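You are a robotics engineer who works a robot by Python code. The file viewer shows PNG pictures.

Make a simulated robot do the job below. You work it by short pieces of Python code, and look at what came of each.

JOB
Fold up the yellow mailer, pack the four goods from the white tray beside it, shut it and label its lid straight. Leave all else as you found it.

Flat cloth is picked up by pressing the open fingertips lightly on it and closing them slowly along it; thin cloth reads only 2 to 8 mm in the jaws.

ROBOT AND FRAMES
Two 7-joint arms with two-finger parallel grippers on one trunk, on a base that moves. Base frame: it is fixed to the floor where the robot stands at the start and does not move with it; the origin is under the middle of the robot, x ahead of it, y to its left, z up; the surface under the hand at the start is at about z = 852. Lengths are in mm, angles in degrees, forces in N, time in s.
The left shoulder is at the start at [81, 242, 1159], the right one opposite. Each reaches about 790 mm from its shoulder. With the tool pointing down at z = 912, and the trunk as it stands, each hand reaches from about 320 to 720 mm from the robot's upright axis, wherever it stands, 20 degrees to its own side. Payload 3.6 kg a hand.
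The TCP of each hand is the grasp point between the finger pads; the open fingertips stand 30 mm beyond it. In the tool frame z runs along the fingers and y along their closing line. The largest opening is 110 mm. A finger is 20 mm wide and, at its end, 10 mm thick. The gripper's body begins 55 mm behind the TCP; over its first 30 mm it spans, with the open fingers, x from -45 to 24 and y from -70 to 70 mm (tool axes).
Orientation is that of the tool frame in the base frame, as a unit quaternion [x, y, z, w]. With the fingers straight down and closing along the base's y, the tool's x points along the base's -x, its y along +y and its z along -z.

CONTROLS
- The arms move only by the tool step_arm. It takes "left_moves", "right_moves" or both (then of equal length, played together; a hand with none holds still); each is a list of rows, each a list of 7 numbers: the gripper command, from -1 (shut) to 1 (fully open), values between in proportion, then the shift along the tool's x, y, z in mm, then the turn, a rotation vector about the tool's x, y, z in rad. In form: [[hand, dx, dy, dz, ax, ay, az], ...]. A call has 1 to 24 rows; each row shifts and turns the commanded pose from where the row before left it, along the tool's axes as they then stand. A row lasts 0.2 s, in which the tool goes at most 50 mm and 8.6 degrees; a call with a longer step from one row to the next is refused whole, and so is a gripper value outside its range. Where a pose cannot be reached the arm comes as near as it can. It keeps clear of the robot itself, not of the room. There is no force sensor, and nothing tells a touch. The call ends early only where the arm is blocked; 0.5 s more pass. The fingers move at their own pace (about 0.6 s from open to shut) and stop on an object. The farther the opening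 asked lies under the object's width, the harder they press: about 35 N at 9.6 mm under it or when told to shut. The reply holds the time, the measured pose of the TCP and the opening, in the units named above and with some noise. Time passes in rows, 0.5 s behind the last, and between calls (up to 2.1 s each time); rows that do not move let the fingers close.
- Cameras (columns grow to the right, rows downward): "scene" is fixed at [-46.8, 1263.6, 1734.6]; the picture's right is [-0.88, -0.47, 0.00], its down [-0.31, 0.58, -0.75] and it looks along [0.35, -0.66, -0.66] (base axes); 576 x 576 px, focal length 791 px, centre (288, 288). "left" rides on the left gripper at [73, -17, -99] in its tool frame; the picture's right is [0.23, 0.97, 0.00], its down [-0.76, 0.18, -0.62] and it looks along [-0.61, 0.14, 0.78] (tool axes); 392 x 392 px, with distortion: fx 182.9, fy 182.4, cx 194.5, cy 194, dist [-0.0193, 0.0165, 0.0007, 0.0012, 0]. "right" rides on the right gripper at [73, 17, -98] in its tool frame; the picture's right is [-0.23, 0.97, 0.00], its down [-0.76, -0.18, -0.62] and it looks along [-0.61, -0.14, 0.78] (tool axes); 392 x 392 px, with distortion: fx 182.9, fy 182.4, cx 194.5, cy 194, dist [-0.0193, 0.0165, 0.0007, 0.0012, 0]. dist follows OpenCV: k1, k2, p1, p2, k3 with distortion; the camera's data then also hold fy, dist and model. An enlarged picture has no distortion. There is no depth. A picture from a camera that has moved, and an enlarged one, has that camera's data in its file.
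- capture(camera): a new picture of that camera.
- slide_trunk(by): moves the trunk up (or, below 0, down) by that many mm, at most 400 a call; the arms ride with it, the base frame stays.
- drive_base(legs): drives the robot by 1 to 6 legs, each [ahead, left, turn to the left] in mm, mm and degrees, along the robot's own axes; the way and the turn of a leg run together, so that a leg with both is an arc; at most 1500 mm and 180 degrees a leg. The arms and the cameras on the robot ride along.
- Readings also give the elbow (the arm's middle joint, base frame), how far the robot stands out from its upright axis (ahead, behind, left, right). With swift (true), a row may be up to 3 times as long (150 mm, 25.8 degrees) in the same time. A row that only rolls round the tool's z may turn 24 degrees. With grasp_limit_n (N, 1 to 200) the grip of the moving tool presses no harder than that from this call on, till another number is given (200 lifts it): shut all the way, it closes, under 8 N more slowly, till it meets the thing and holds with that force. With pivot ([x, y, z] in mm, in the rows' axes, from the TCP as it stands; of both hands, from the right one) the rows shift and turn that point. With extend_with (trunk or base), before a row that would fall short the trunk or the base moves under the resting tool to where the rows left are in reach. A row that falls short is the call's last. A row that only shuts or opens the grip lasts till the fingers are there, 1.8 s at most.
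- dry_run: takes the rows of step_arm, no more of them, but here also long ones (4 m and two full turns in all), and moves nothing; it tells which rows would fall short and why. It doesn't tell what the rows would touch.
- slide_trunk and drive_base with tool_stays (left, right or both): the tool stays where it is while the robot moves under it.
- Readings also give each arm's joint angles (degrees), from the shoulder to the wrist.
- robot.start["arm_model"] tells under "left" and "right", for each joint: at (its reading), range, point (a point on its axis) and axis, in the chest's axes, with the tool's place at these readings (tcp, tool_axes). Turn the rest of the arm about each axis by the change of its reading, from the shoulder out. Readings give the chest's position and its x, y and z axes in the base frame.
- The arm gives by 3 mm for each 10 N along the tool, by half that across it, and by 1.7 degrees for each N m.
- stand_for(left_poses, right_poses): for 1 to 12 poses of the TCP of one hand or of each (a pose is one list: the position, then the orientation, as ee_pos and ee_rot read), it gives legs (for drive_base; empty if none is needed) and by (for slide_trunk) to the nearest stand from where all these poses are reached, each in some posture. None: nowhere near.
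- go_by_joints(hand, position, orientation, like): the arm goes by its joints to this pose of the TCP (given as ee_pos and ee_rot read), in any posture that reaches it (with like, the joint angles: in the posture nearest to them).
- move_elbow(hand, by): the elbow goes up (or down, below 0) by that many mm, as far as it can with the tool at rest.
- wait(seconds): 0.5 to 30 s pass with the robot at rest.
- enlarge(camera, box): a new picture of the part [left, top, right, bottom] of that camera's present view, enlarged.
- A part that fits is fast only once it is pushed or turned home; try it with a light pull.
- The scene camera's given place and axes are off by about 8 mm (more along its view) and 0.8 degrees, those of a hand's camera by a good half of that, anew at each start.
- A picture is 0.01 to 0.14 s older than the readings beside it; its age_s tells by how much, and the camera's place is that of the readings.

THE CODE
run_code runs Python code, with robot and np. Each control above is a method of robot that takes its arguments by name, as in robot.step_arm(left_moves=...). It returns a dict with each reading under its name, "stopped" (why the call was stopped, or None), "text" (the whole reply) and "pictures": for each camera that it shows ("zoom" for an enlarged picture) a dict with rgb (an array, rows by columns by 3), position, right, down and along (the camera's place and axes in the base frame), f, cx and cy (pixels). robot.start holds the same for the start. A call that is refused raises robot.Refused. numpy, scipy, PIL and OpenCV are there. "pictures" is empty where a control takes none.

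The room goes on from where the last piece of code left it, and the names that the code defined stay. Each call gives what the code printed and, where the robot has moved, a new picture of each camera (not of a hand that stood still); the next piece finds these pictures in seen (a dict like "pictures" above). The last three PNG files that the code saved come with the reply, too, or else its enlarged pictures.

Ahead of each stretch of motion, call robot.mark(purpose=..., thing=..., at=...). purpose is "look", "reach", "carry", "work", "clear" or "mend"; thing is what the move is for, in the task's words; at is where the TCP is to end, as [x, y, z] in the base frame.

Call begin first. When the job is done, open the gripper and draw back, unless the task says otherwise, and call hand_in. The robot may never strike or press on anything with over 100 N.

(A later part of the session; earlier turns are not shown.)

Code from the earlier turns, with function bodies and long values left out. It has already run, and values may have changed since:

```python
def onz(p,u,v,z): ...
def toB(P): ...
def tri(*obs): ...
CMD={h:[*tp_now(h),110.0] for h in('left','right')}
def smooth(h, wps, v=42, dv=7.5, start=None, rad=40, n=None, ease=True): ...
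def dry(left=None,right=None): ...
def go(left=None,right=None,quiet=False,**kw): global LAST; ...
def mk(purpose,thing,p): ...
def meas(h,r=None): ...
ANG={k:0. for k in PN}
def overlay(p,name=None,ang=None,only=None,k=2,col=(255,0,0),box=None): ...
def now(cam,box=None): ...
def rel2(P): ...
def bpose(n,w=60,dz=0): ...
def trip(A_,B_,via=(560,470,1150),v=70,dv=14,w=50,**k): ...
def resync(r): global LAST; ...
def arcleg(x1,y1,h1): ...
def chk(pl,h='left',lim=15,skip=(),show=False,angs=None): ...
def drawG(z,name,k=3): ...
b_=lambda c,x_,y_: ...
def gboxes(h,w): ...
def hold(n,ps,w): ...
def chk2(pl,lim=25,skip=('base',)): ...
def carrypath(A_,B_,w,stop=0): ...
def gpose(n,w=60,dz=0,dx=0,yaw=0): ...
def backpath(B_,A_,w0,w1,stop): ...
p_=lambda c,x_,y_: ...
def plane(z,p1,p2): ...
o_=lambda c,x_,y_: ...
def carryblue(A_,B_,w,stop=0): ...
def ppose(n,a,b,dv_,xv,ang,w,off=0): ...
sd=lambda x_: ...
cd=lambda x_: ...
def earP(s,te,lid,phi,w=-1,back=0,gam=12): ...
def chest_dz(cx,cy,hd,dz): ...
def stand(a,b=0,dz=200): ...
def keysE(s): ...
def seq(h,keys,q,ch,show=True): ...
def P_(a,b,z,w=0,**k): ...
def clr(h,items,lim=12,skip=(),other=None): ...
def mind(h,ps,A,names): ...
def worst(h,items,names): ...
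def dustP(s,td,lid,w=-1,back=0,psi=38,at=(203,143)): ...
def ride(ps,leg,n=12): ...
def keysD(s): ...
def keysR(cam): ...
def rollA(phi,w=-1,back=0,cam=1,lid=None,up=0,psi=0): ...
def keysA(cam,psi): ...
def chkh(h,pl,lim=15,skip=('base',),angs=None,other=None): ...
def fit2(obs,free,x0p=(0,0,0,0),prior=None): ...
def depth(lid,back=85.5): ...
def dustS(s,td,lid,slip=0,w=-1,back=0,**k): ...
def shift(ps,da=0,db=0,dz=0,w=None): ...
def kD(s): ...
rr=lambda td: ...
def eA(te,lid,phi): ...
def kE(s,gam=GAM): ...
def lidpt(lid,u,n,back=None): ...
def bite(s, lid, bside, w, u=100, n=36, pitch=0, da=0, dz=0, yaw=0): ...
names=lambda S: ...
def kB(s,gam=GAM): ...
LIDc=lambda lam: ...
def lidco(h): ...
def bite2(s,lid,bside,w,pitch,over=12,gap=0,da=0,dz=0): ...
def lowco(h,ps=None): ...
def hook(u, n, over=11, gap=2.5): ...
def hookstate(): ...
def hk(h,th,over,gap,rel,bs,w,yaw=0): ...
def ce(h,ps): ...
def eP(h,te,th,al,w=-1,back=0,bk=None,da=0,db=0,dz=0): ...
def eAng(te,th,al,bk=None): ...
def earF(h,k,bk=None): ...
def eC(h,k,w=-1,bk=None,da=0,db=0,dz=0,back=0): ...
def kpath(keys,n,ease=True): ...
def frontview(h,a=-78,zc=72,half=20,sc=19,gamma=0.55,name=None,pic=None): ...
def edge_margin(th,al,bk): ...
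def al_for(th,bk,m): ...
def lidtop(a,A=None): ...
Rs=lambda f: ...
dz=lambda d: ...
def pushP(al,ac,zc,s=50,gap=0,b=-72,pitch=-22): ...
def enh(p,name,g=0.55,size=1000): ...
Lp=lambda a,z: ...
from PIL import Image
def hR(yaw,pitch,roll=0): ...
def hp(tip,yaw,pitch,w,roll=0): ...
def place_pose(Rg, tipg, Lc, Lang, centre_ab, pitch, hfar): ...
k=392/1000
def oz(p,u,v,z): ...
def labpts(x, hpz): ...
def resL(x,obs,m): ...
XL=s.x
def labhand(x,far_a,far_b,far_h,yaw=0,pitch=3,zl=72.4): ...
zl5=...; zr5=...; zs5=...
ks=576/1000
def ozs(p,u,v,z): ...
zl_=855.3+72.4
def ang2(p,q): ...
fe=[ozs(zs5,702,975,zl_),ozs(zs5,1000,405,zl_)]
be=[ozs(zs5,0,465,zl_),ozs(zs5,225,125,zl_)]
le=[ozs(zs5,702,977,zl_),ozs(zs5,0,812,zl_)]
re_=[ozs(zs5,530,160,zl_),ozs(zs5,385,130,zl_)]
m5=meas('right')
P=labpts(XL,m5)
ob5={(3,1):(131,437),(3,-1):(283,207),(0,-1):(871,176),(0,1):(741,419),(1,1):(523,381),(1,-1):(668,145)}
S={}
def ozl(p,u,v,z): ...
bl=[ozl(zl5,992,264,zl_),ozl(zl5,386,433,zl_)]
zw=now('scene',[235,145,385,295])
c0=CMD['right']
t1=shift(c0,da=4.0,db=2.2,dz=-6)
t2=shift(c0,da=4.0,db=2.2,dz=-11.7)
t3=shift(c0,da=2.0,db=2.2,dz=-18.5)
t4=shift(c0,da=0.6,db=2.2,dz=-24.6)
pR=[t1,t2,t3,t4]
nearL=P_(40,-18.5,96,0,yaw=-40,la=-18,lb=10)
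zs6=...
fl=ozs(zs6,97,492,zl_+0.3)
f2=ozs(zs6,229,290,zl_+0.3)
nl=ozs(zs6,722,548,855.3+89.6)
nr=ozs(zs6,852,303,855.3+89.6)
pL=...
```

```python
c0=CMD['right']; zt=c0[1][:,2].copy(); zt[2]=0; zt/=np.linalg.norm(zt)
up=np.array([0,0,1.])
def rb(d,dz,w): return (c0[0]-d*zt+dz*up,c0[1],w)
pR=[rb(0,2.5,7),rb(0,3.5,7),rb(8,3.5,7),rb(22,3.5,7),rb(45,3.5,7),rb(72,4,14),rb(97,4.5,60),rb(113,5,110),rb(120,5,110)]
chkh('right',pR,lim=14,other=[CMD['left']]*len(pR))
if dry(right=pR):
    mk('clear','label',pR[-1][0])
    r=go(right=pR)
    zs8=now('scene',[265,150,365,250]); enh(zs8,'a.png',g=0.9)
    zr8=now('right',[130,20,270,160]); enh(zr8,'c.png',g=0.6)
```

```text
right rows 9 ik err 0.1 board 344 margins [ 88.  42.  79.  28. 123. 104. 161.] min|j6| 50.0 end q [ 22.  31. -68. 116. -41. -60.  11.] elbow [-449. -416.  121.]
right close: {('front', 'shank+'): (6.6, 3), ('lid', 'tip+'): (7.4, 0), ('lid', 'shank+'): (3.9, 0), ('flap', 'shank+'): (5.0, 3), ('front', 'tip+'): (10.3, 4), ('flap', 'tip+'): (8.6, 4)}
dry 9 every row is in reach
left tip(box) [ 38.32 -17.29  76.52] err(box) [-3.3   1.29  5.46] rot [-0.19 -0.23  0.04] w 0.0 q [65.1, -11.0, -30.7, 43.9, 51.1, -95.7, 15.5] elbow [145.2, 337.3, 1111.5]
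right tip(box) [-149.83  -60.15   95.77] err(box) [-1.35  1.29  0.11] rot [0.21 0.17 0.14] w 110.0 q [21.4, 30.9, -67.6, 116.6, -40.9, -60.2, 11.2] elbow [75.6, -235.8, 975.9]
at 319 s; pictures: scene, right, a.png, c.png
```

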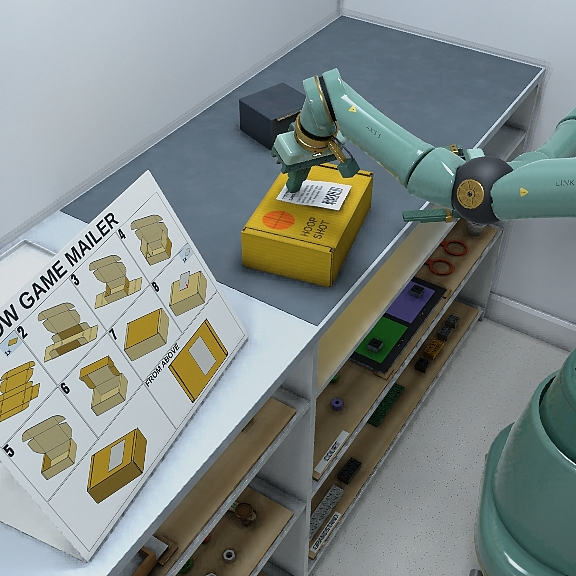

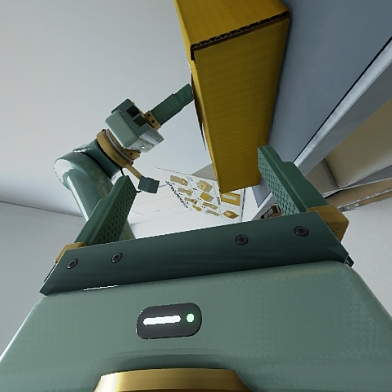

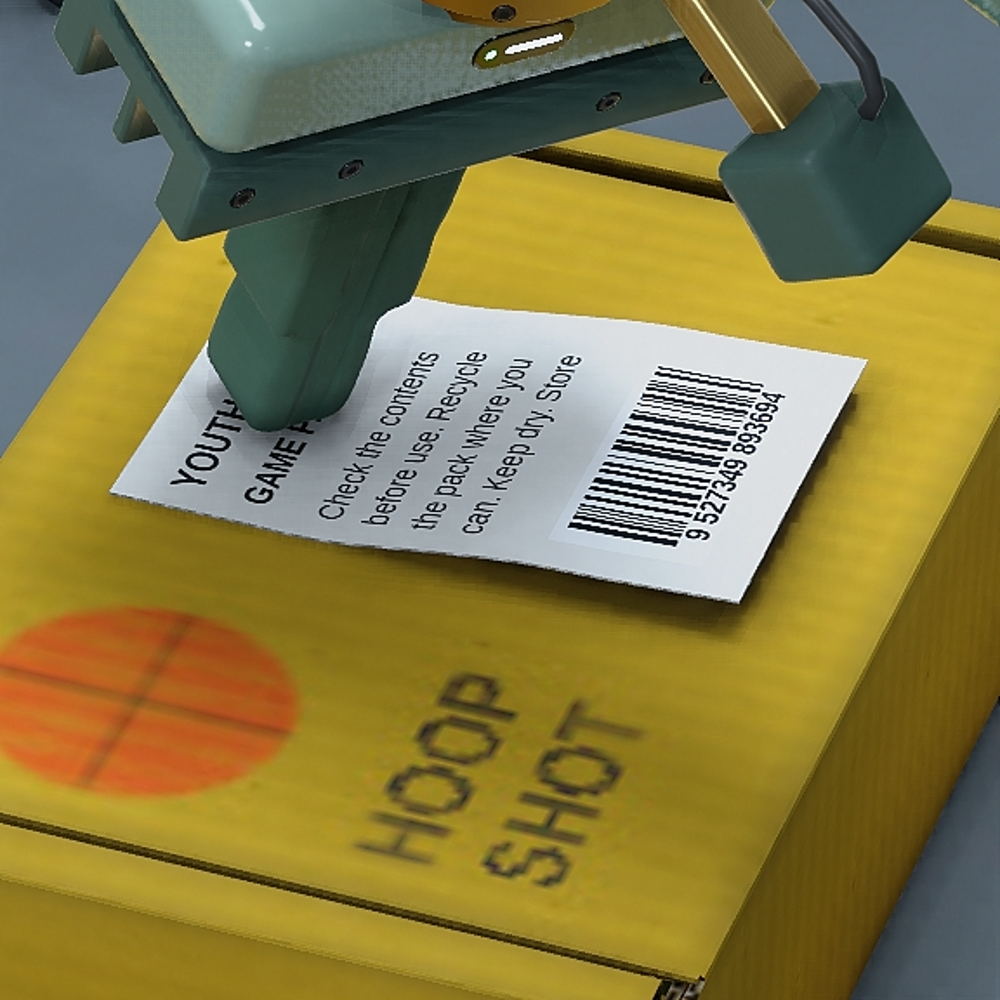

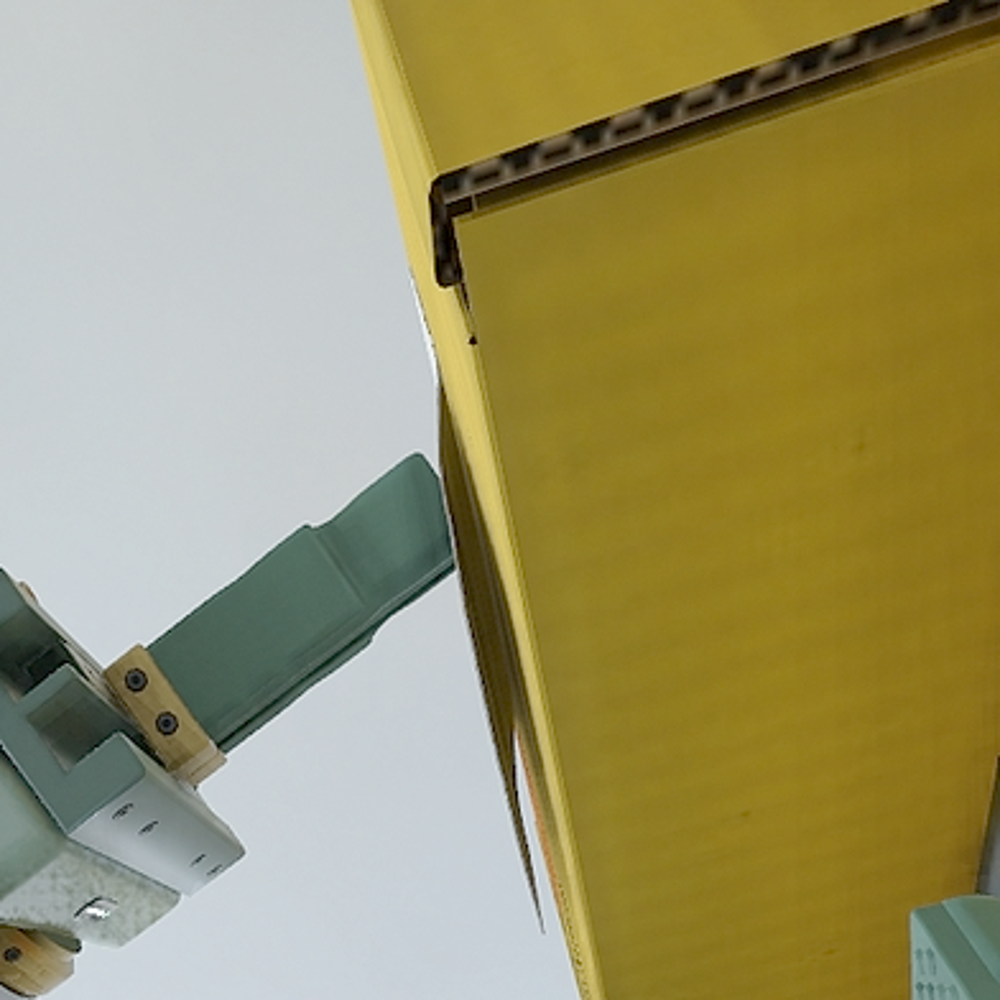

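```python
pr=lambda a,z,b=-24.5: P_(a,b,z,0,yaw=-40,la=-18,lb=10)
pL=[pr(40,80,-19),pr(30,88,-21),pr(15,87),pr(9,78),pr(9,71),pr(9,70.5),pr(9,70.5),
    pr(8,80),pr(-6,88),pr(-24,86),pr(-31,78),pr(-31,71),pr(-31,70.5),pr(-31,70.5)]
chkh('left',pL,lim=12,other=[CMD['right']]*len(pL))
if dry(left=pL):
    mk('work','label',pL[-1][0])
    r=go(left=pL)
    zs9=now('scene',[265,150,365,250]); enh(zs9,'a.png',g=0.9)
    zr9=now('right',[130,20,270,160]); enh(zr9,'c.png',g=0.6)
```

```text
left rows 14 ik err 0.2 board 233 margins [104.  12. 116.  40. 109.  48. 142.] min|j6| 95.0 end q [  50.   -8.  -31.   72.   54. -114.   29.] elbow [-336.  151.  186.]
left close: {('lid', 'tip+'): (-3.8, 6), ('lid', 'tip-'): (-4.5, 5)}
dry 14 every row is in reach
left tip(box) [-33.35 -24.73  76.06] err(box) [-2.52 -0.21  5.5 ] rot [-0.08 -0.32  0.12] w 0.0 q [49.9, -7.8, -31.5, 73.8, 55.0, -115.4, 31.2] elbow [98.2, 343.0, 1043.1]
right tip(box) [-149.6   -60.29   95.34] err(box) [-1.11  1.15 -0.3 ] rot [0.2  0.17 0.14] w 110.0 q [21.4, 30.9, -67.6, 116.4, -41.0, -60.1, 11.3] elbow [72.7, -232.9, 976.3]
at 322 s; pictures: scene, left, a.png, c.png
```

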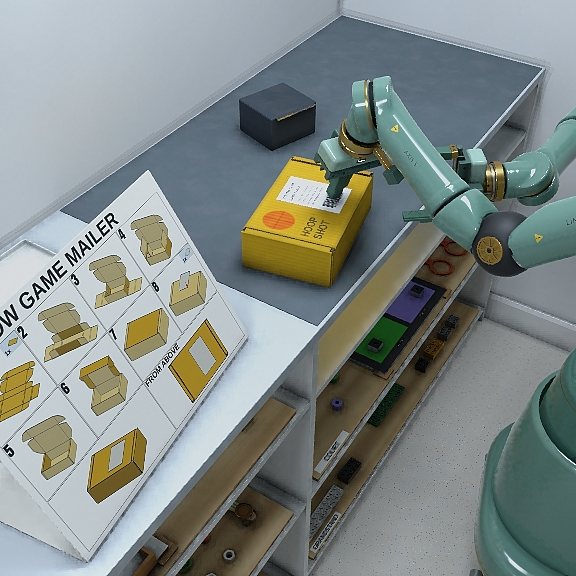

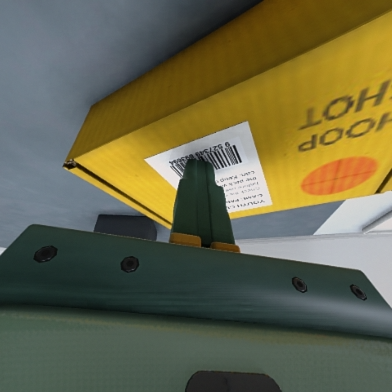

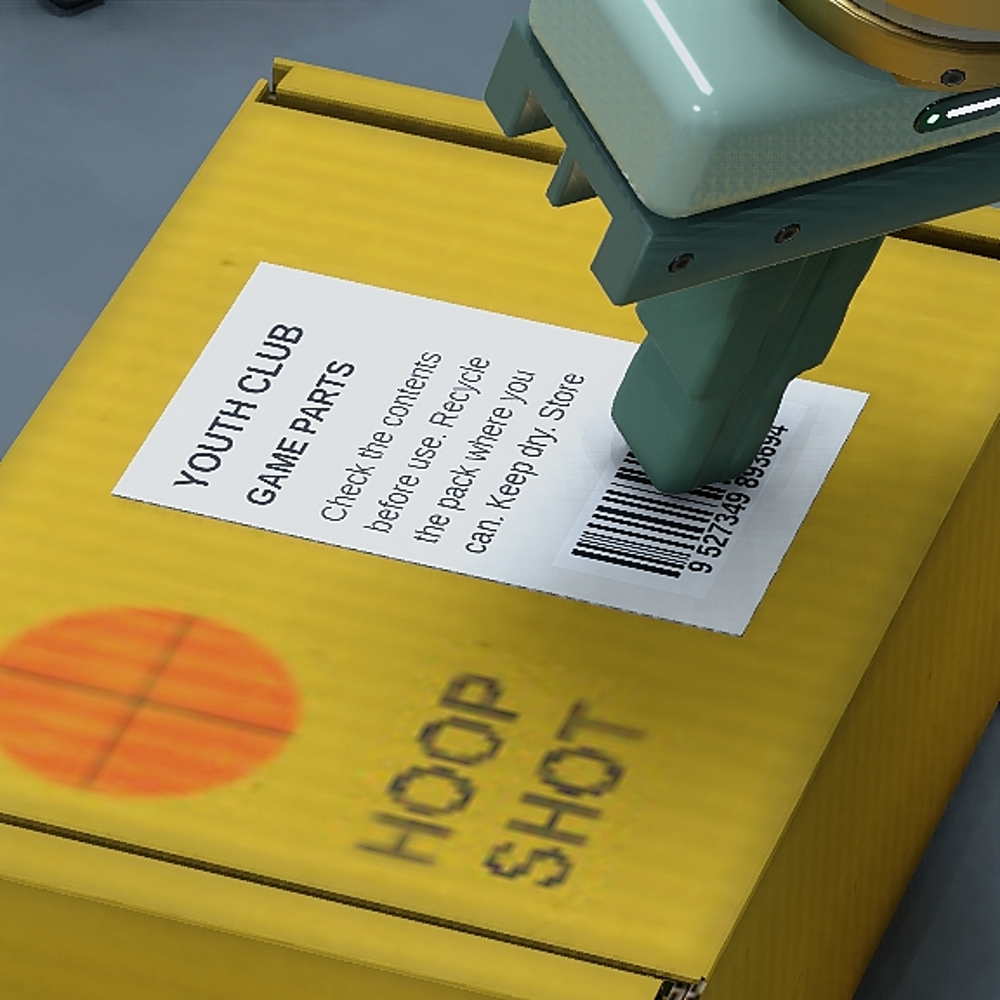

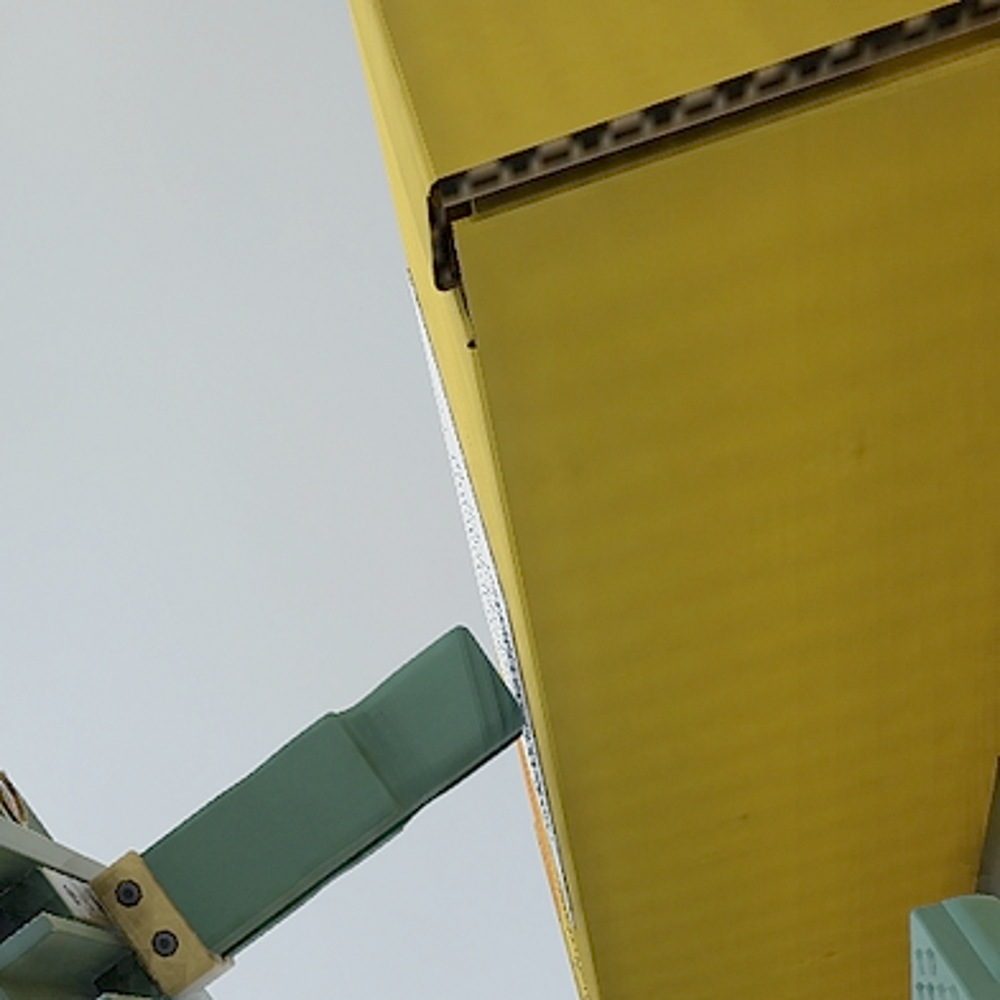

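```python
endL=P_(-85,25,205,110,yaw=-35,la=-24,lb=10)
pL=[pr(-31,84),pr(-34,104,-22)]+smooth('left',[endL],start=pr(-34,104,-22),v=32)
chkh('left',pL[1:],lim=40,other=[CMD['right']]*(len(pL)-1)); print(worst('left',[(p,ANG) for p in pL],['board','boardb']))
if dry(left=pL):
    mk('clear','label',pL[-1][0])
    r=go(left=pL)
    zs10=now('scene',[235,145,385,295]); enh(zs10,'a.png',g=0.9)
    zl10=now('left'); enh(zl10,'b.png',g=0.9)
    zr10=now('right',[160,45,240,155]); enh(zr10,'c.png',g=0.6)
```

```text
left rows 7 ik err 0.1 board 273 margins [113.  10. 118.  41.  73.   2. 100.] min|j6| 122.0 end q [  51.   -3.  -27.  103.   91. -162.   72.] elbow [-330.  181.  190.]
left close: {('lid', 'tip+'): (28.5, 0), ('lid', 'tip-'): (27.8, 0), ('front', 'tip-'): (33.2, 1), ('flap', 'tip-'): (31.0, 1)}
{'board': (236, 'shank+'), 'boardb': (327, 'shank+')}
dry 8 every row is in reach
left tip(box) [-86.76  25.04 204.54] err(box) [-1.8  -0.01 -0.46] rot [ 0.19 -0.1  -0.15] w 109.6 q [54.5, 2.9, -33.1, 104.0, 93.2, -154.3, 73.8] elbow [109.1, 407.2, 1057.0]
right tip(box) [-148.59  -60.12   95.63] err(box) [-0.11  1.33 -0.01] rot [0.27 0.21 0.12] w 110.0 q [21.5, 31.0, -67.5, 116.6, -40.8, -60.2, 11.1] elbow [75.0, -235.9, 975.5]
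at 324 s; pictures: scene, left, a.png, b.png, c.png
```

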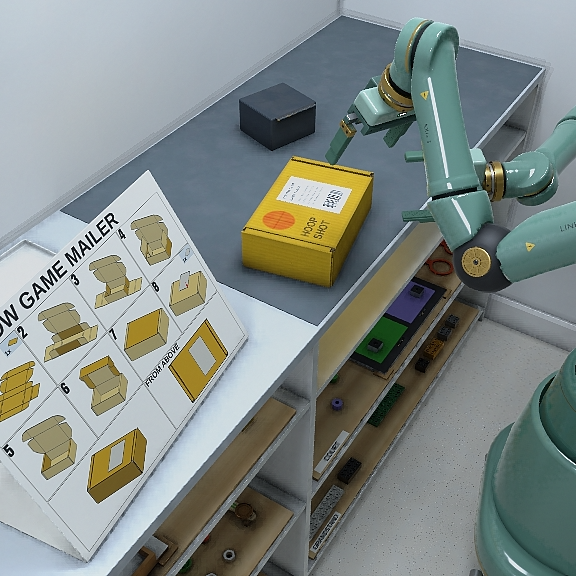

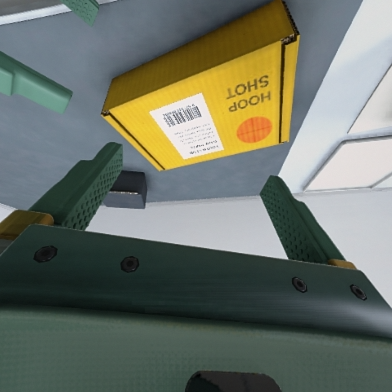

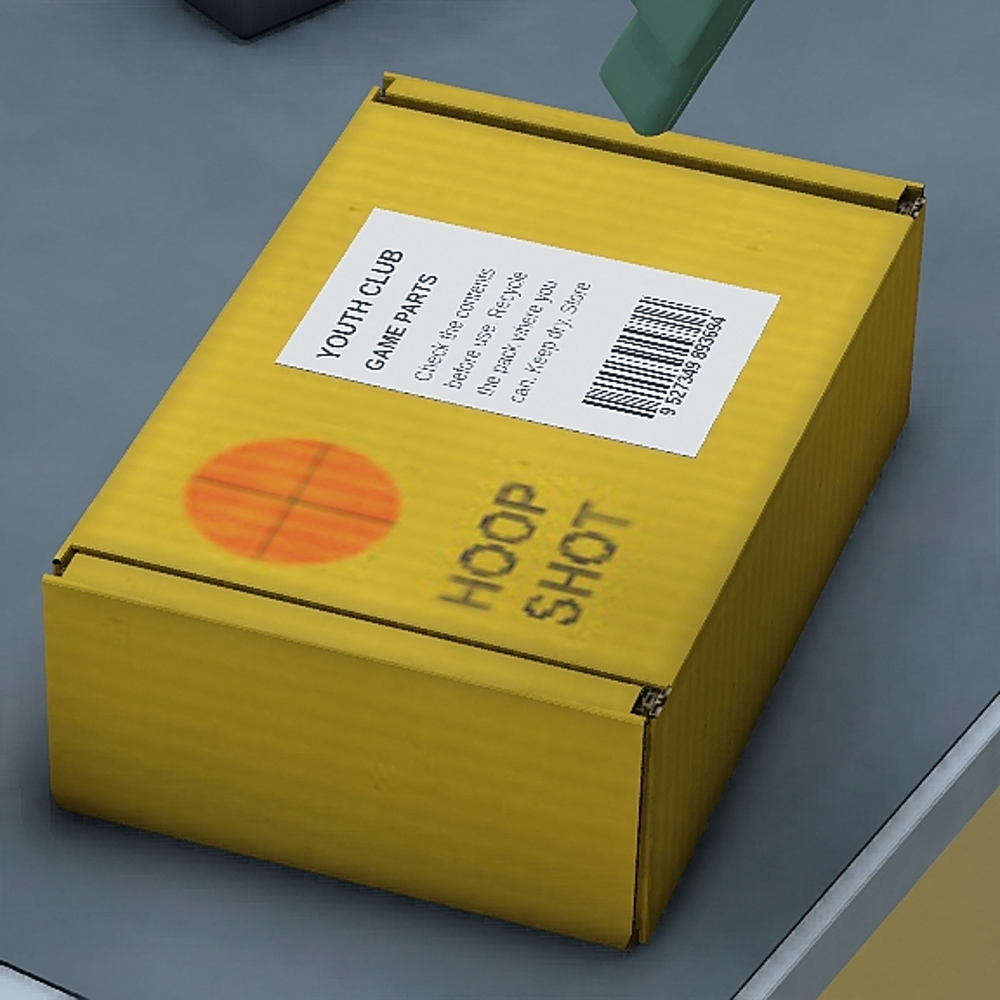

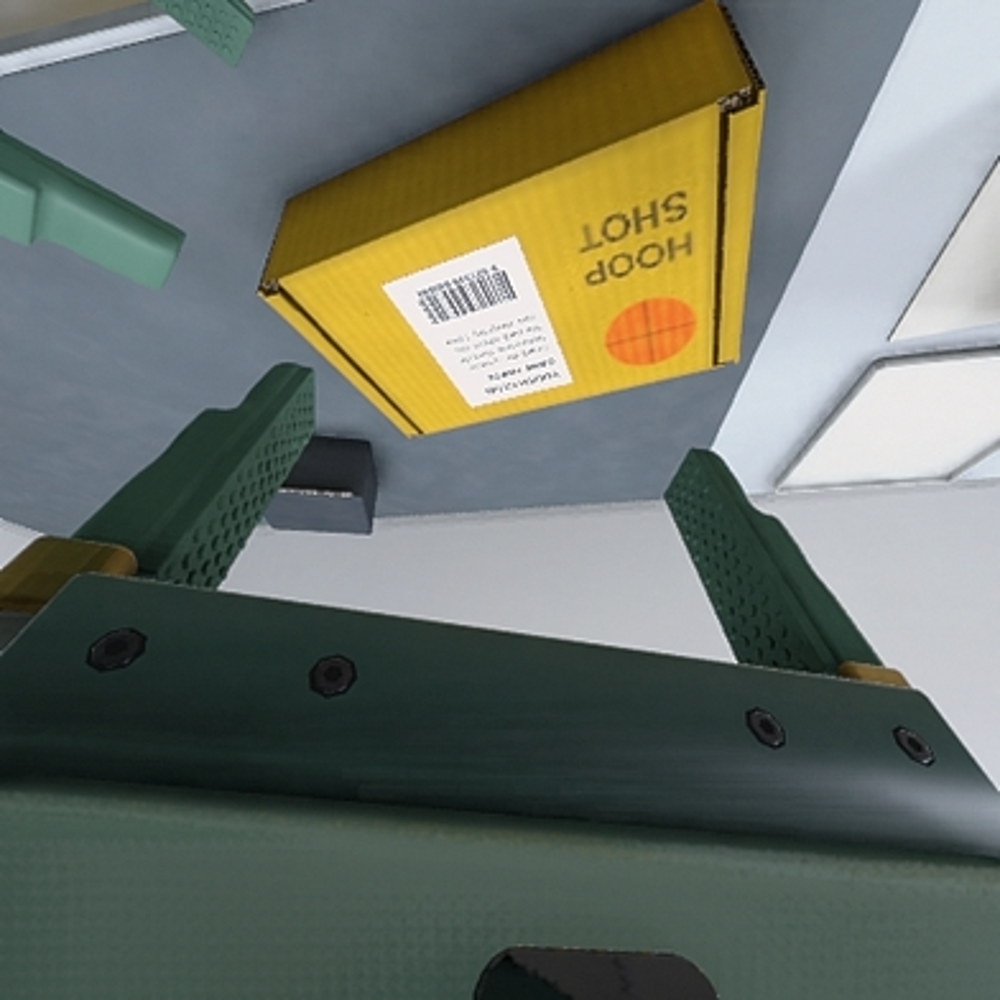

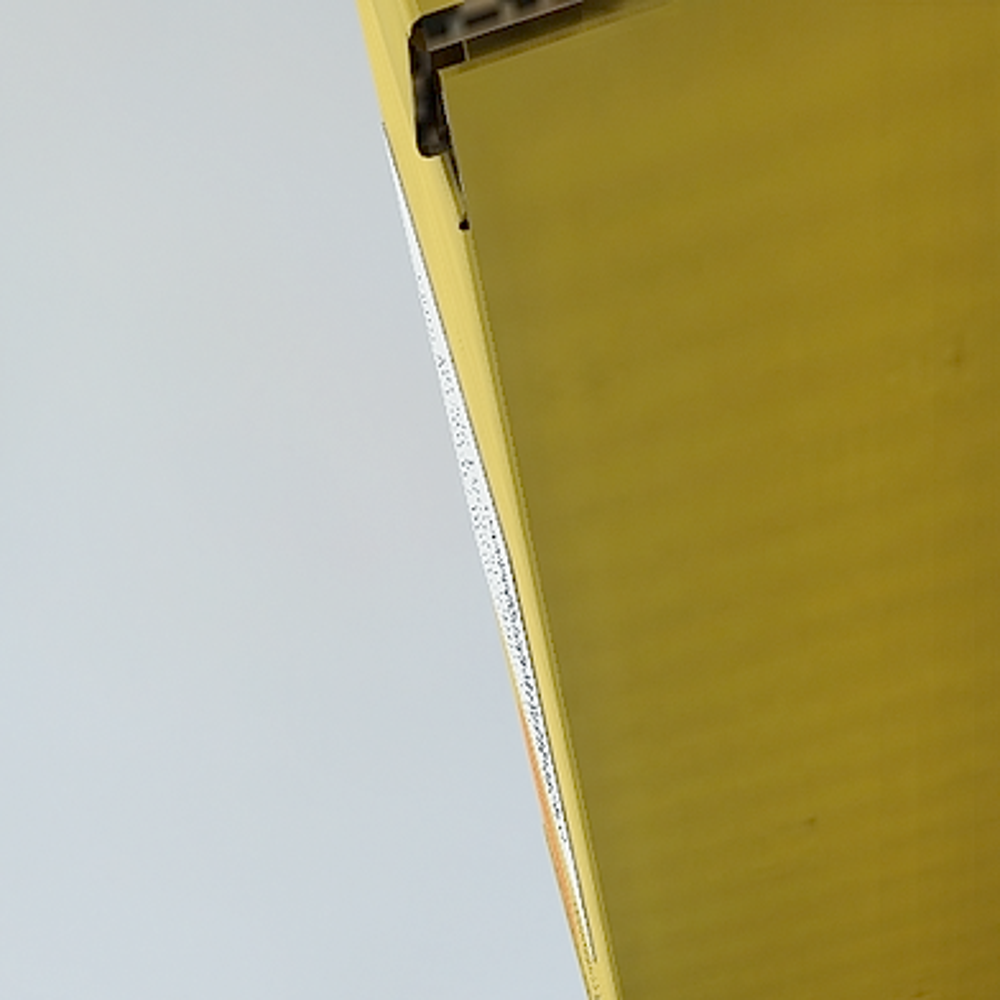

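```python
r=robot.wait(seconds=4)
c=[ozs(zs10,*q,zl_+0.2) for q in [(275,363),(374,208),(780,295),(696,457)]]
print(np.round(c,1),'centre',np.round(np.mean(c,0),1))
print('label long edges',ang2(c[3],c[0]),ang2(c[2],c[1]))
print('lid edges',ang2(ozs(zs10,668,686,zl_),ozs(zs10,72,545,zl_)),ang2(ozs(zs10,912,216,zl_),ozs(zs10,374,101,zl_)))
s0=robot.start['pictures']['scene']['rgb']; s1=robot.capture(camera='scene')['pictures']['scene']['rgb']
Image.fromarray(np.hstack([s0,s1])).resize((1728,864),Image.LANCZOS).save('a.png')
d=np.abs(s0.astype(int)-s1.astype(int)).max(2); Image.fromarray(np.clip(d*4,0,255).astype('uint8')).resize((1000,1000)).save('b.png')
z=now('scene',[235,145,385,295]); print(np.abs(z['rgb'][200:].astype(int)-zs10['rgb'][200:].astype(int)).mean()); enh(z,'c.png',g=0.8)
```

```text
[[ 55.   18.8  72.6]
 [ 55.  -57.3  72.6]
 [-58.8 -56.8  72.6]
 [-59.   19.3  72.6]] centre [ -2.  -19.   72.6]
label long edges -0.279967216437717 -0.27041139207137893
lid edges -0.41791320052717545 -0.7160308980758882
0.8288022064617809
at 328 s; pictures: scene, a.png, b.png, c.png
```

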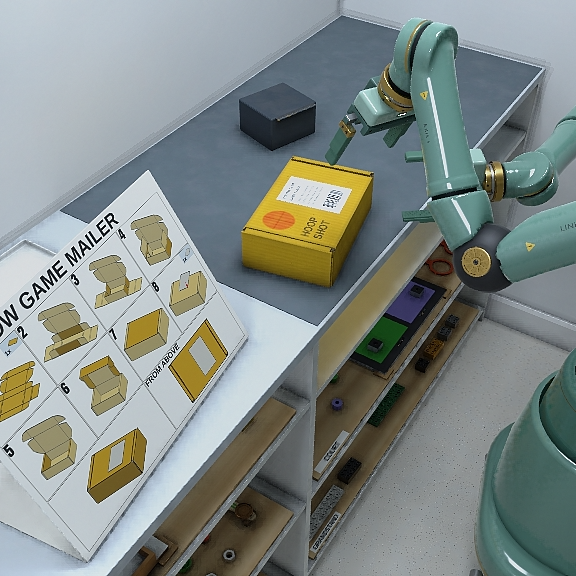

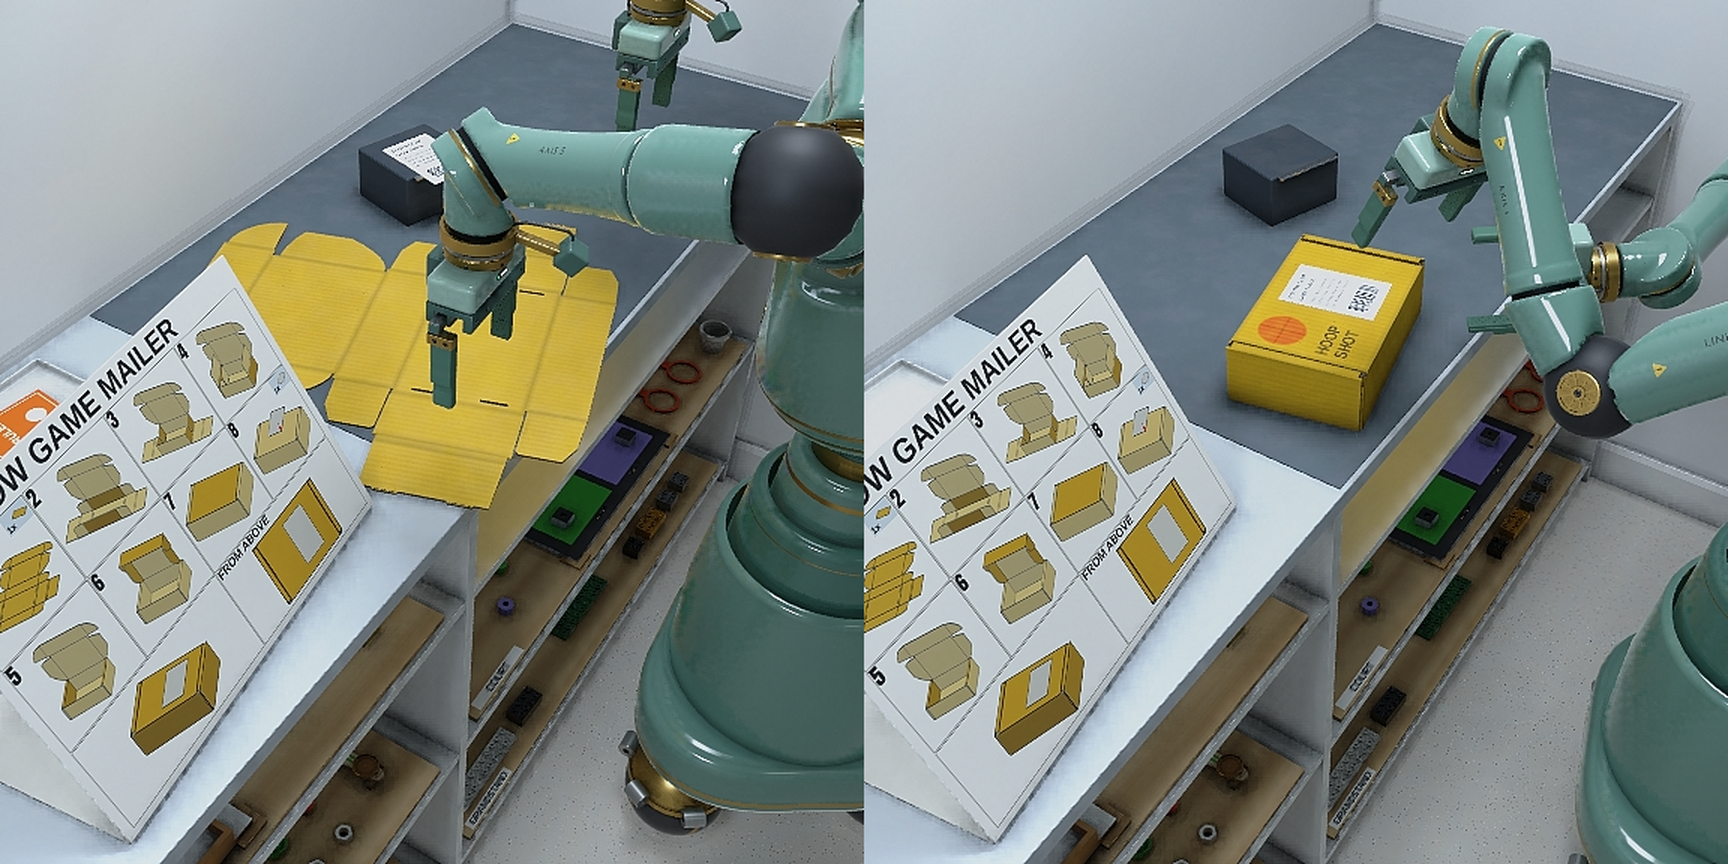

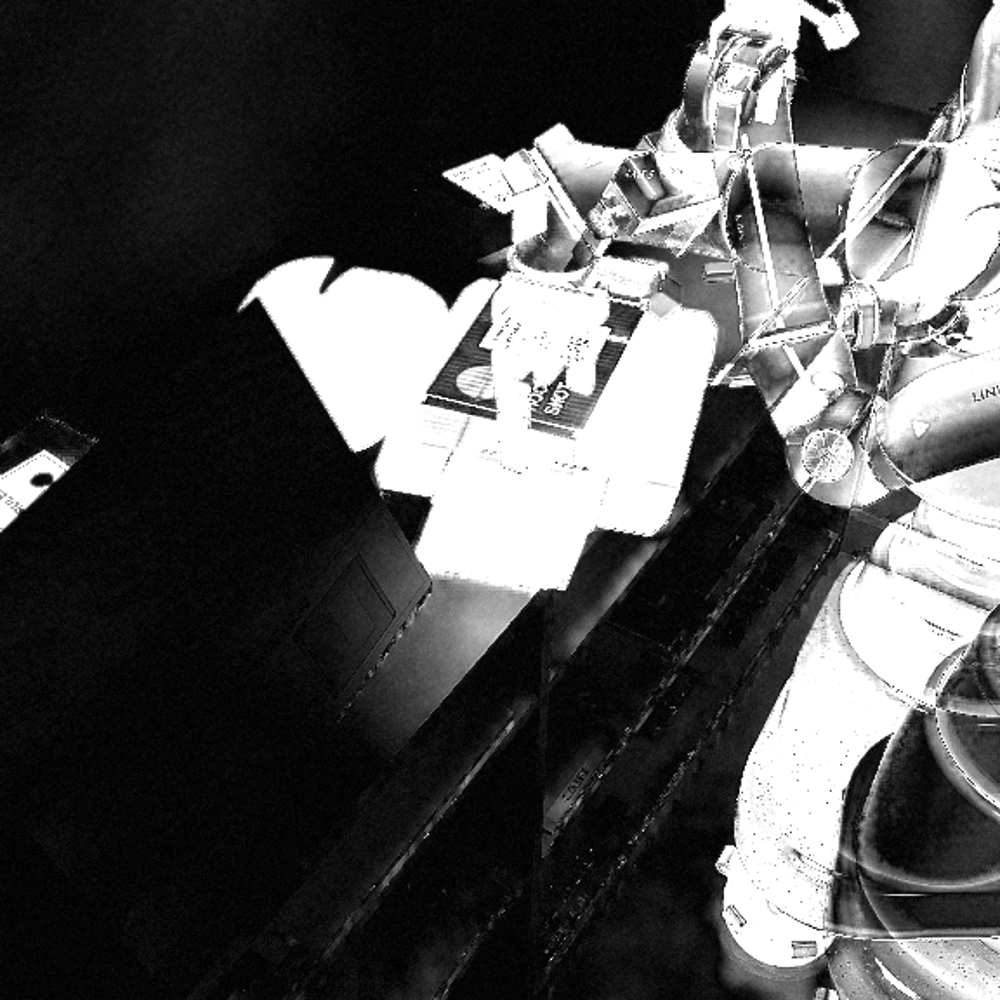

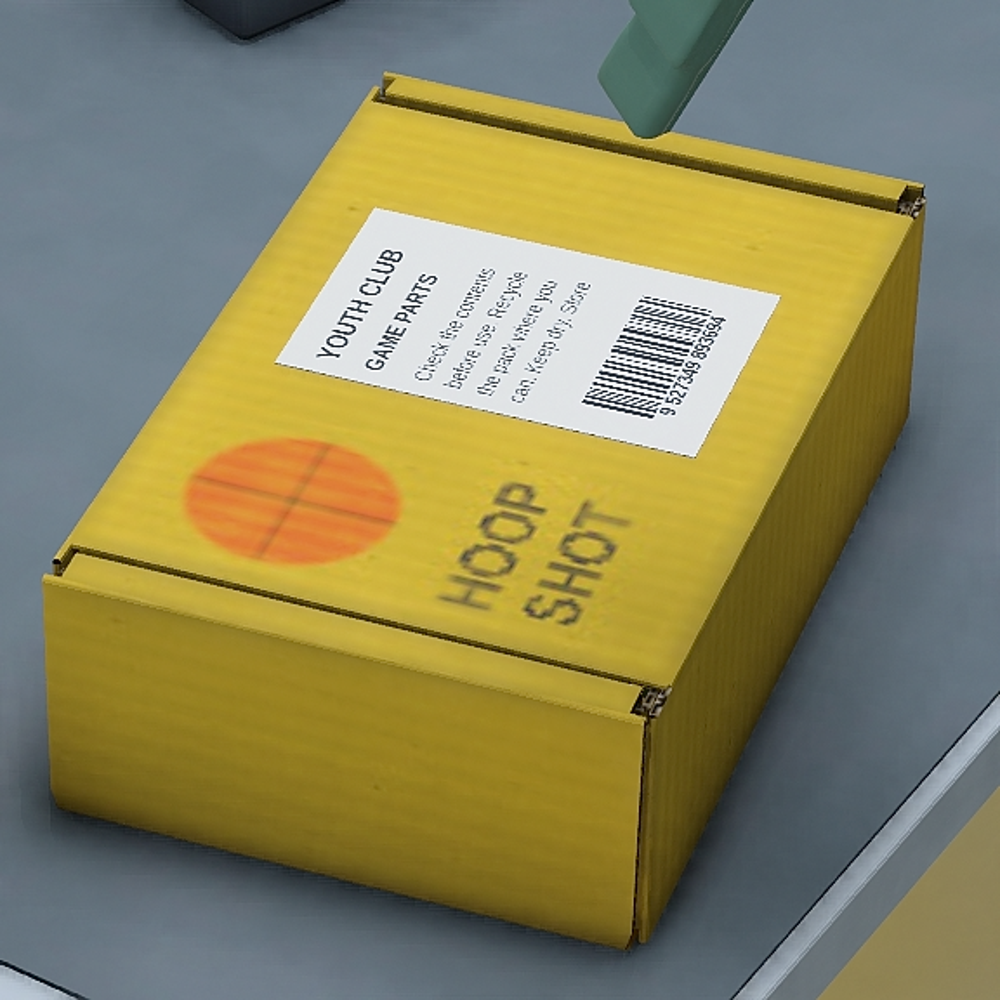

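Request:
hand_in()

```text
Handed in.
```

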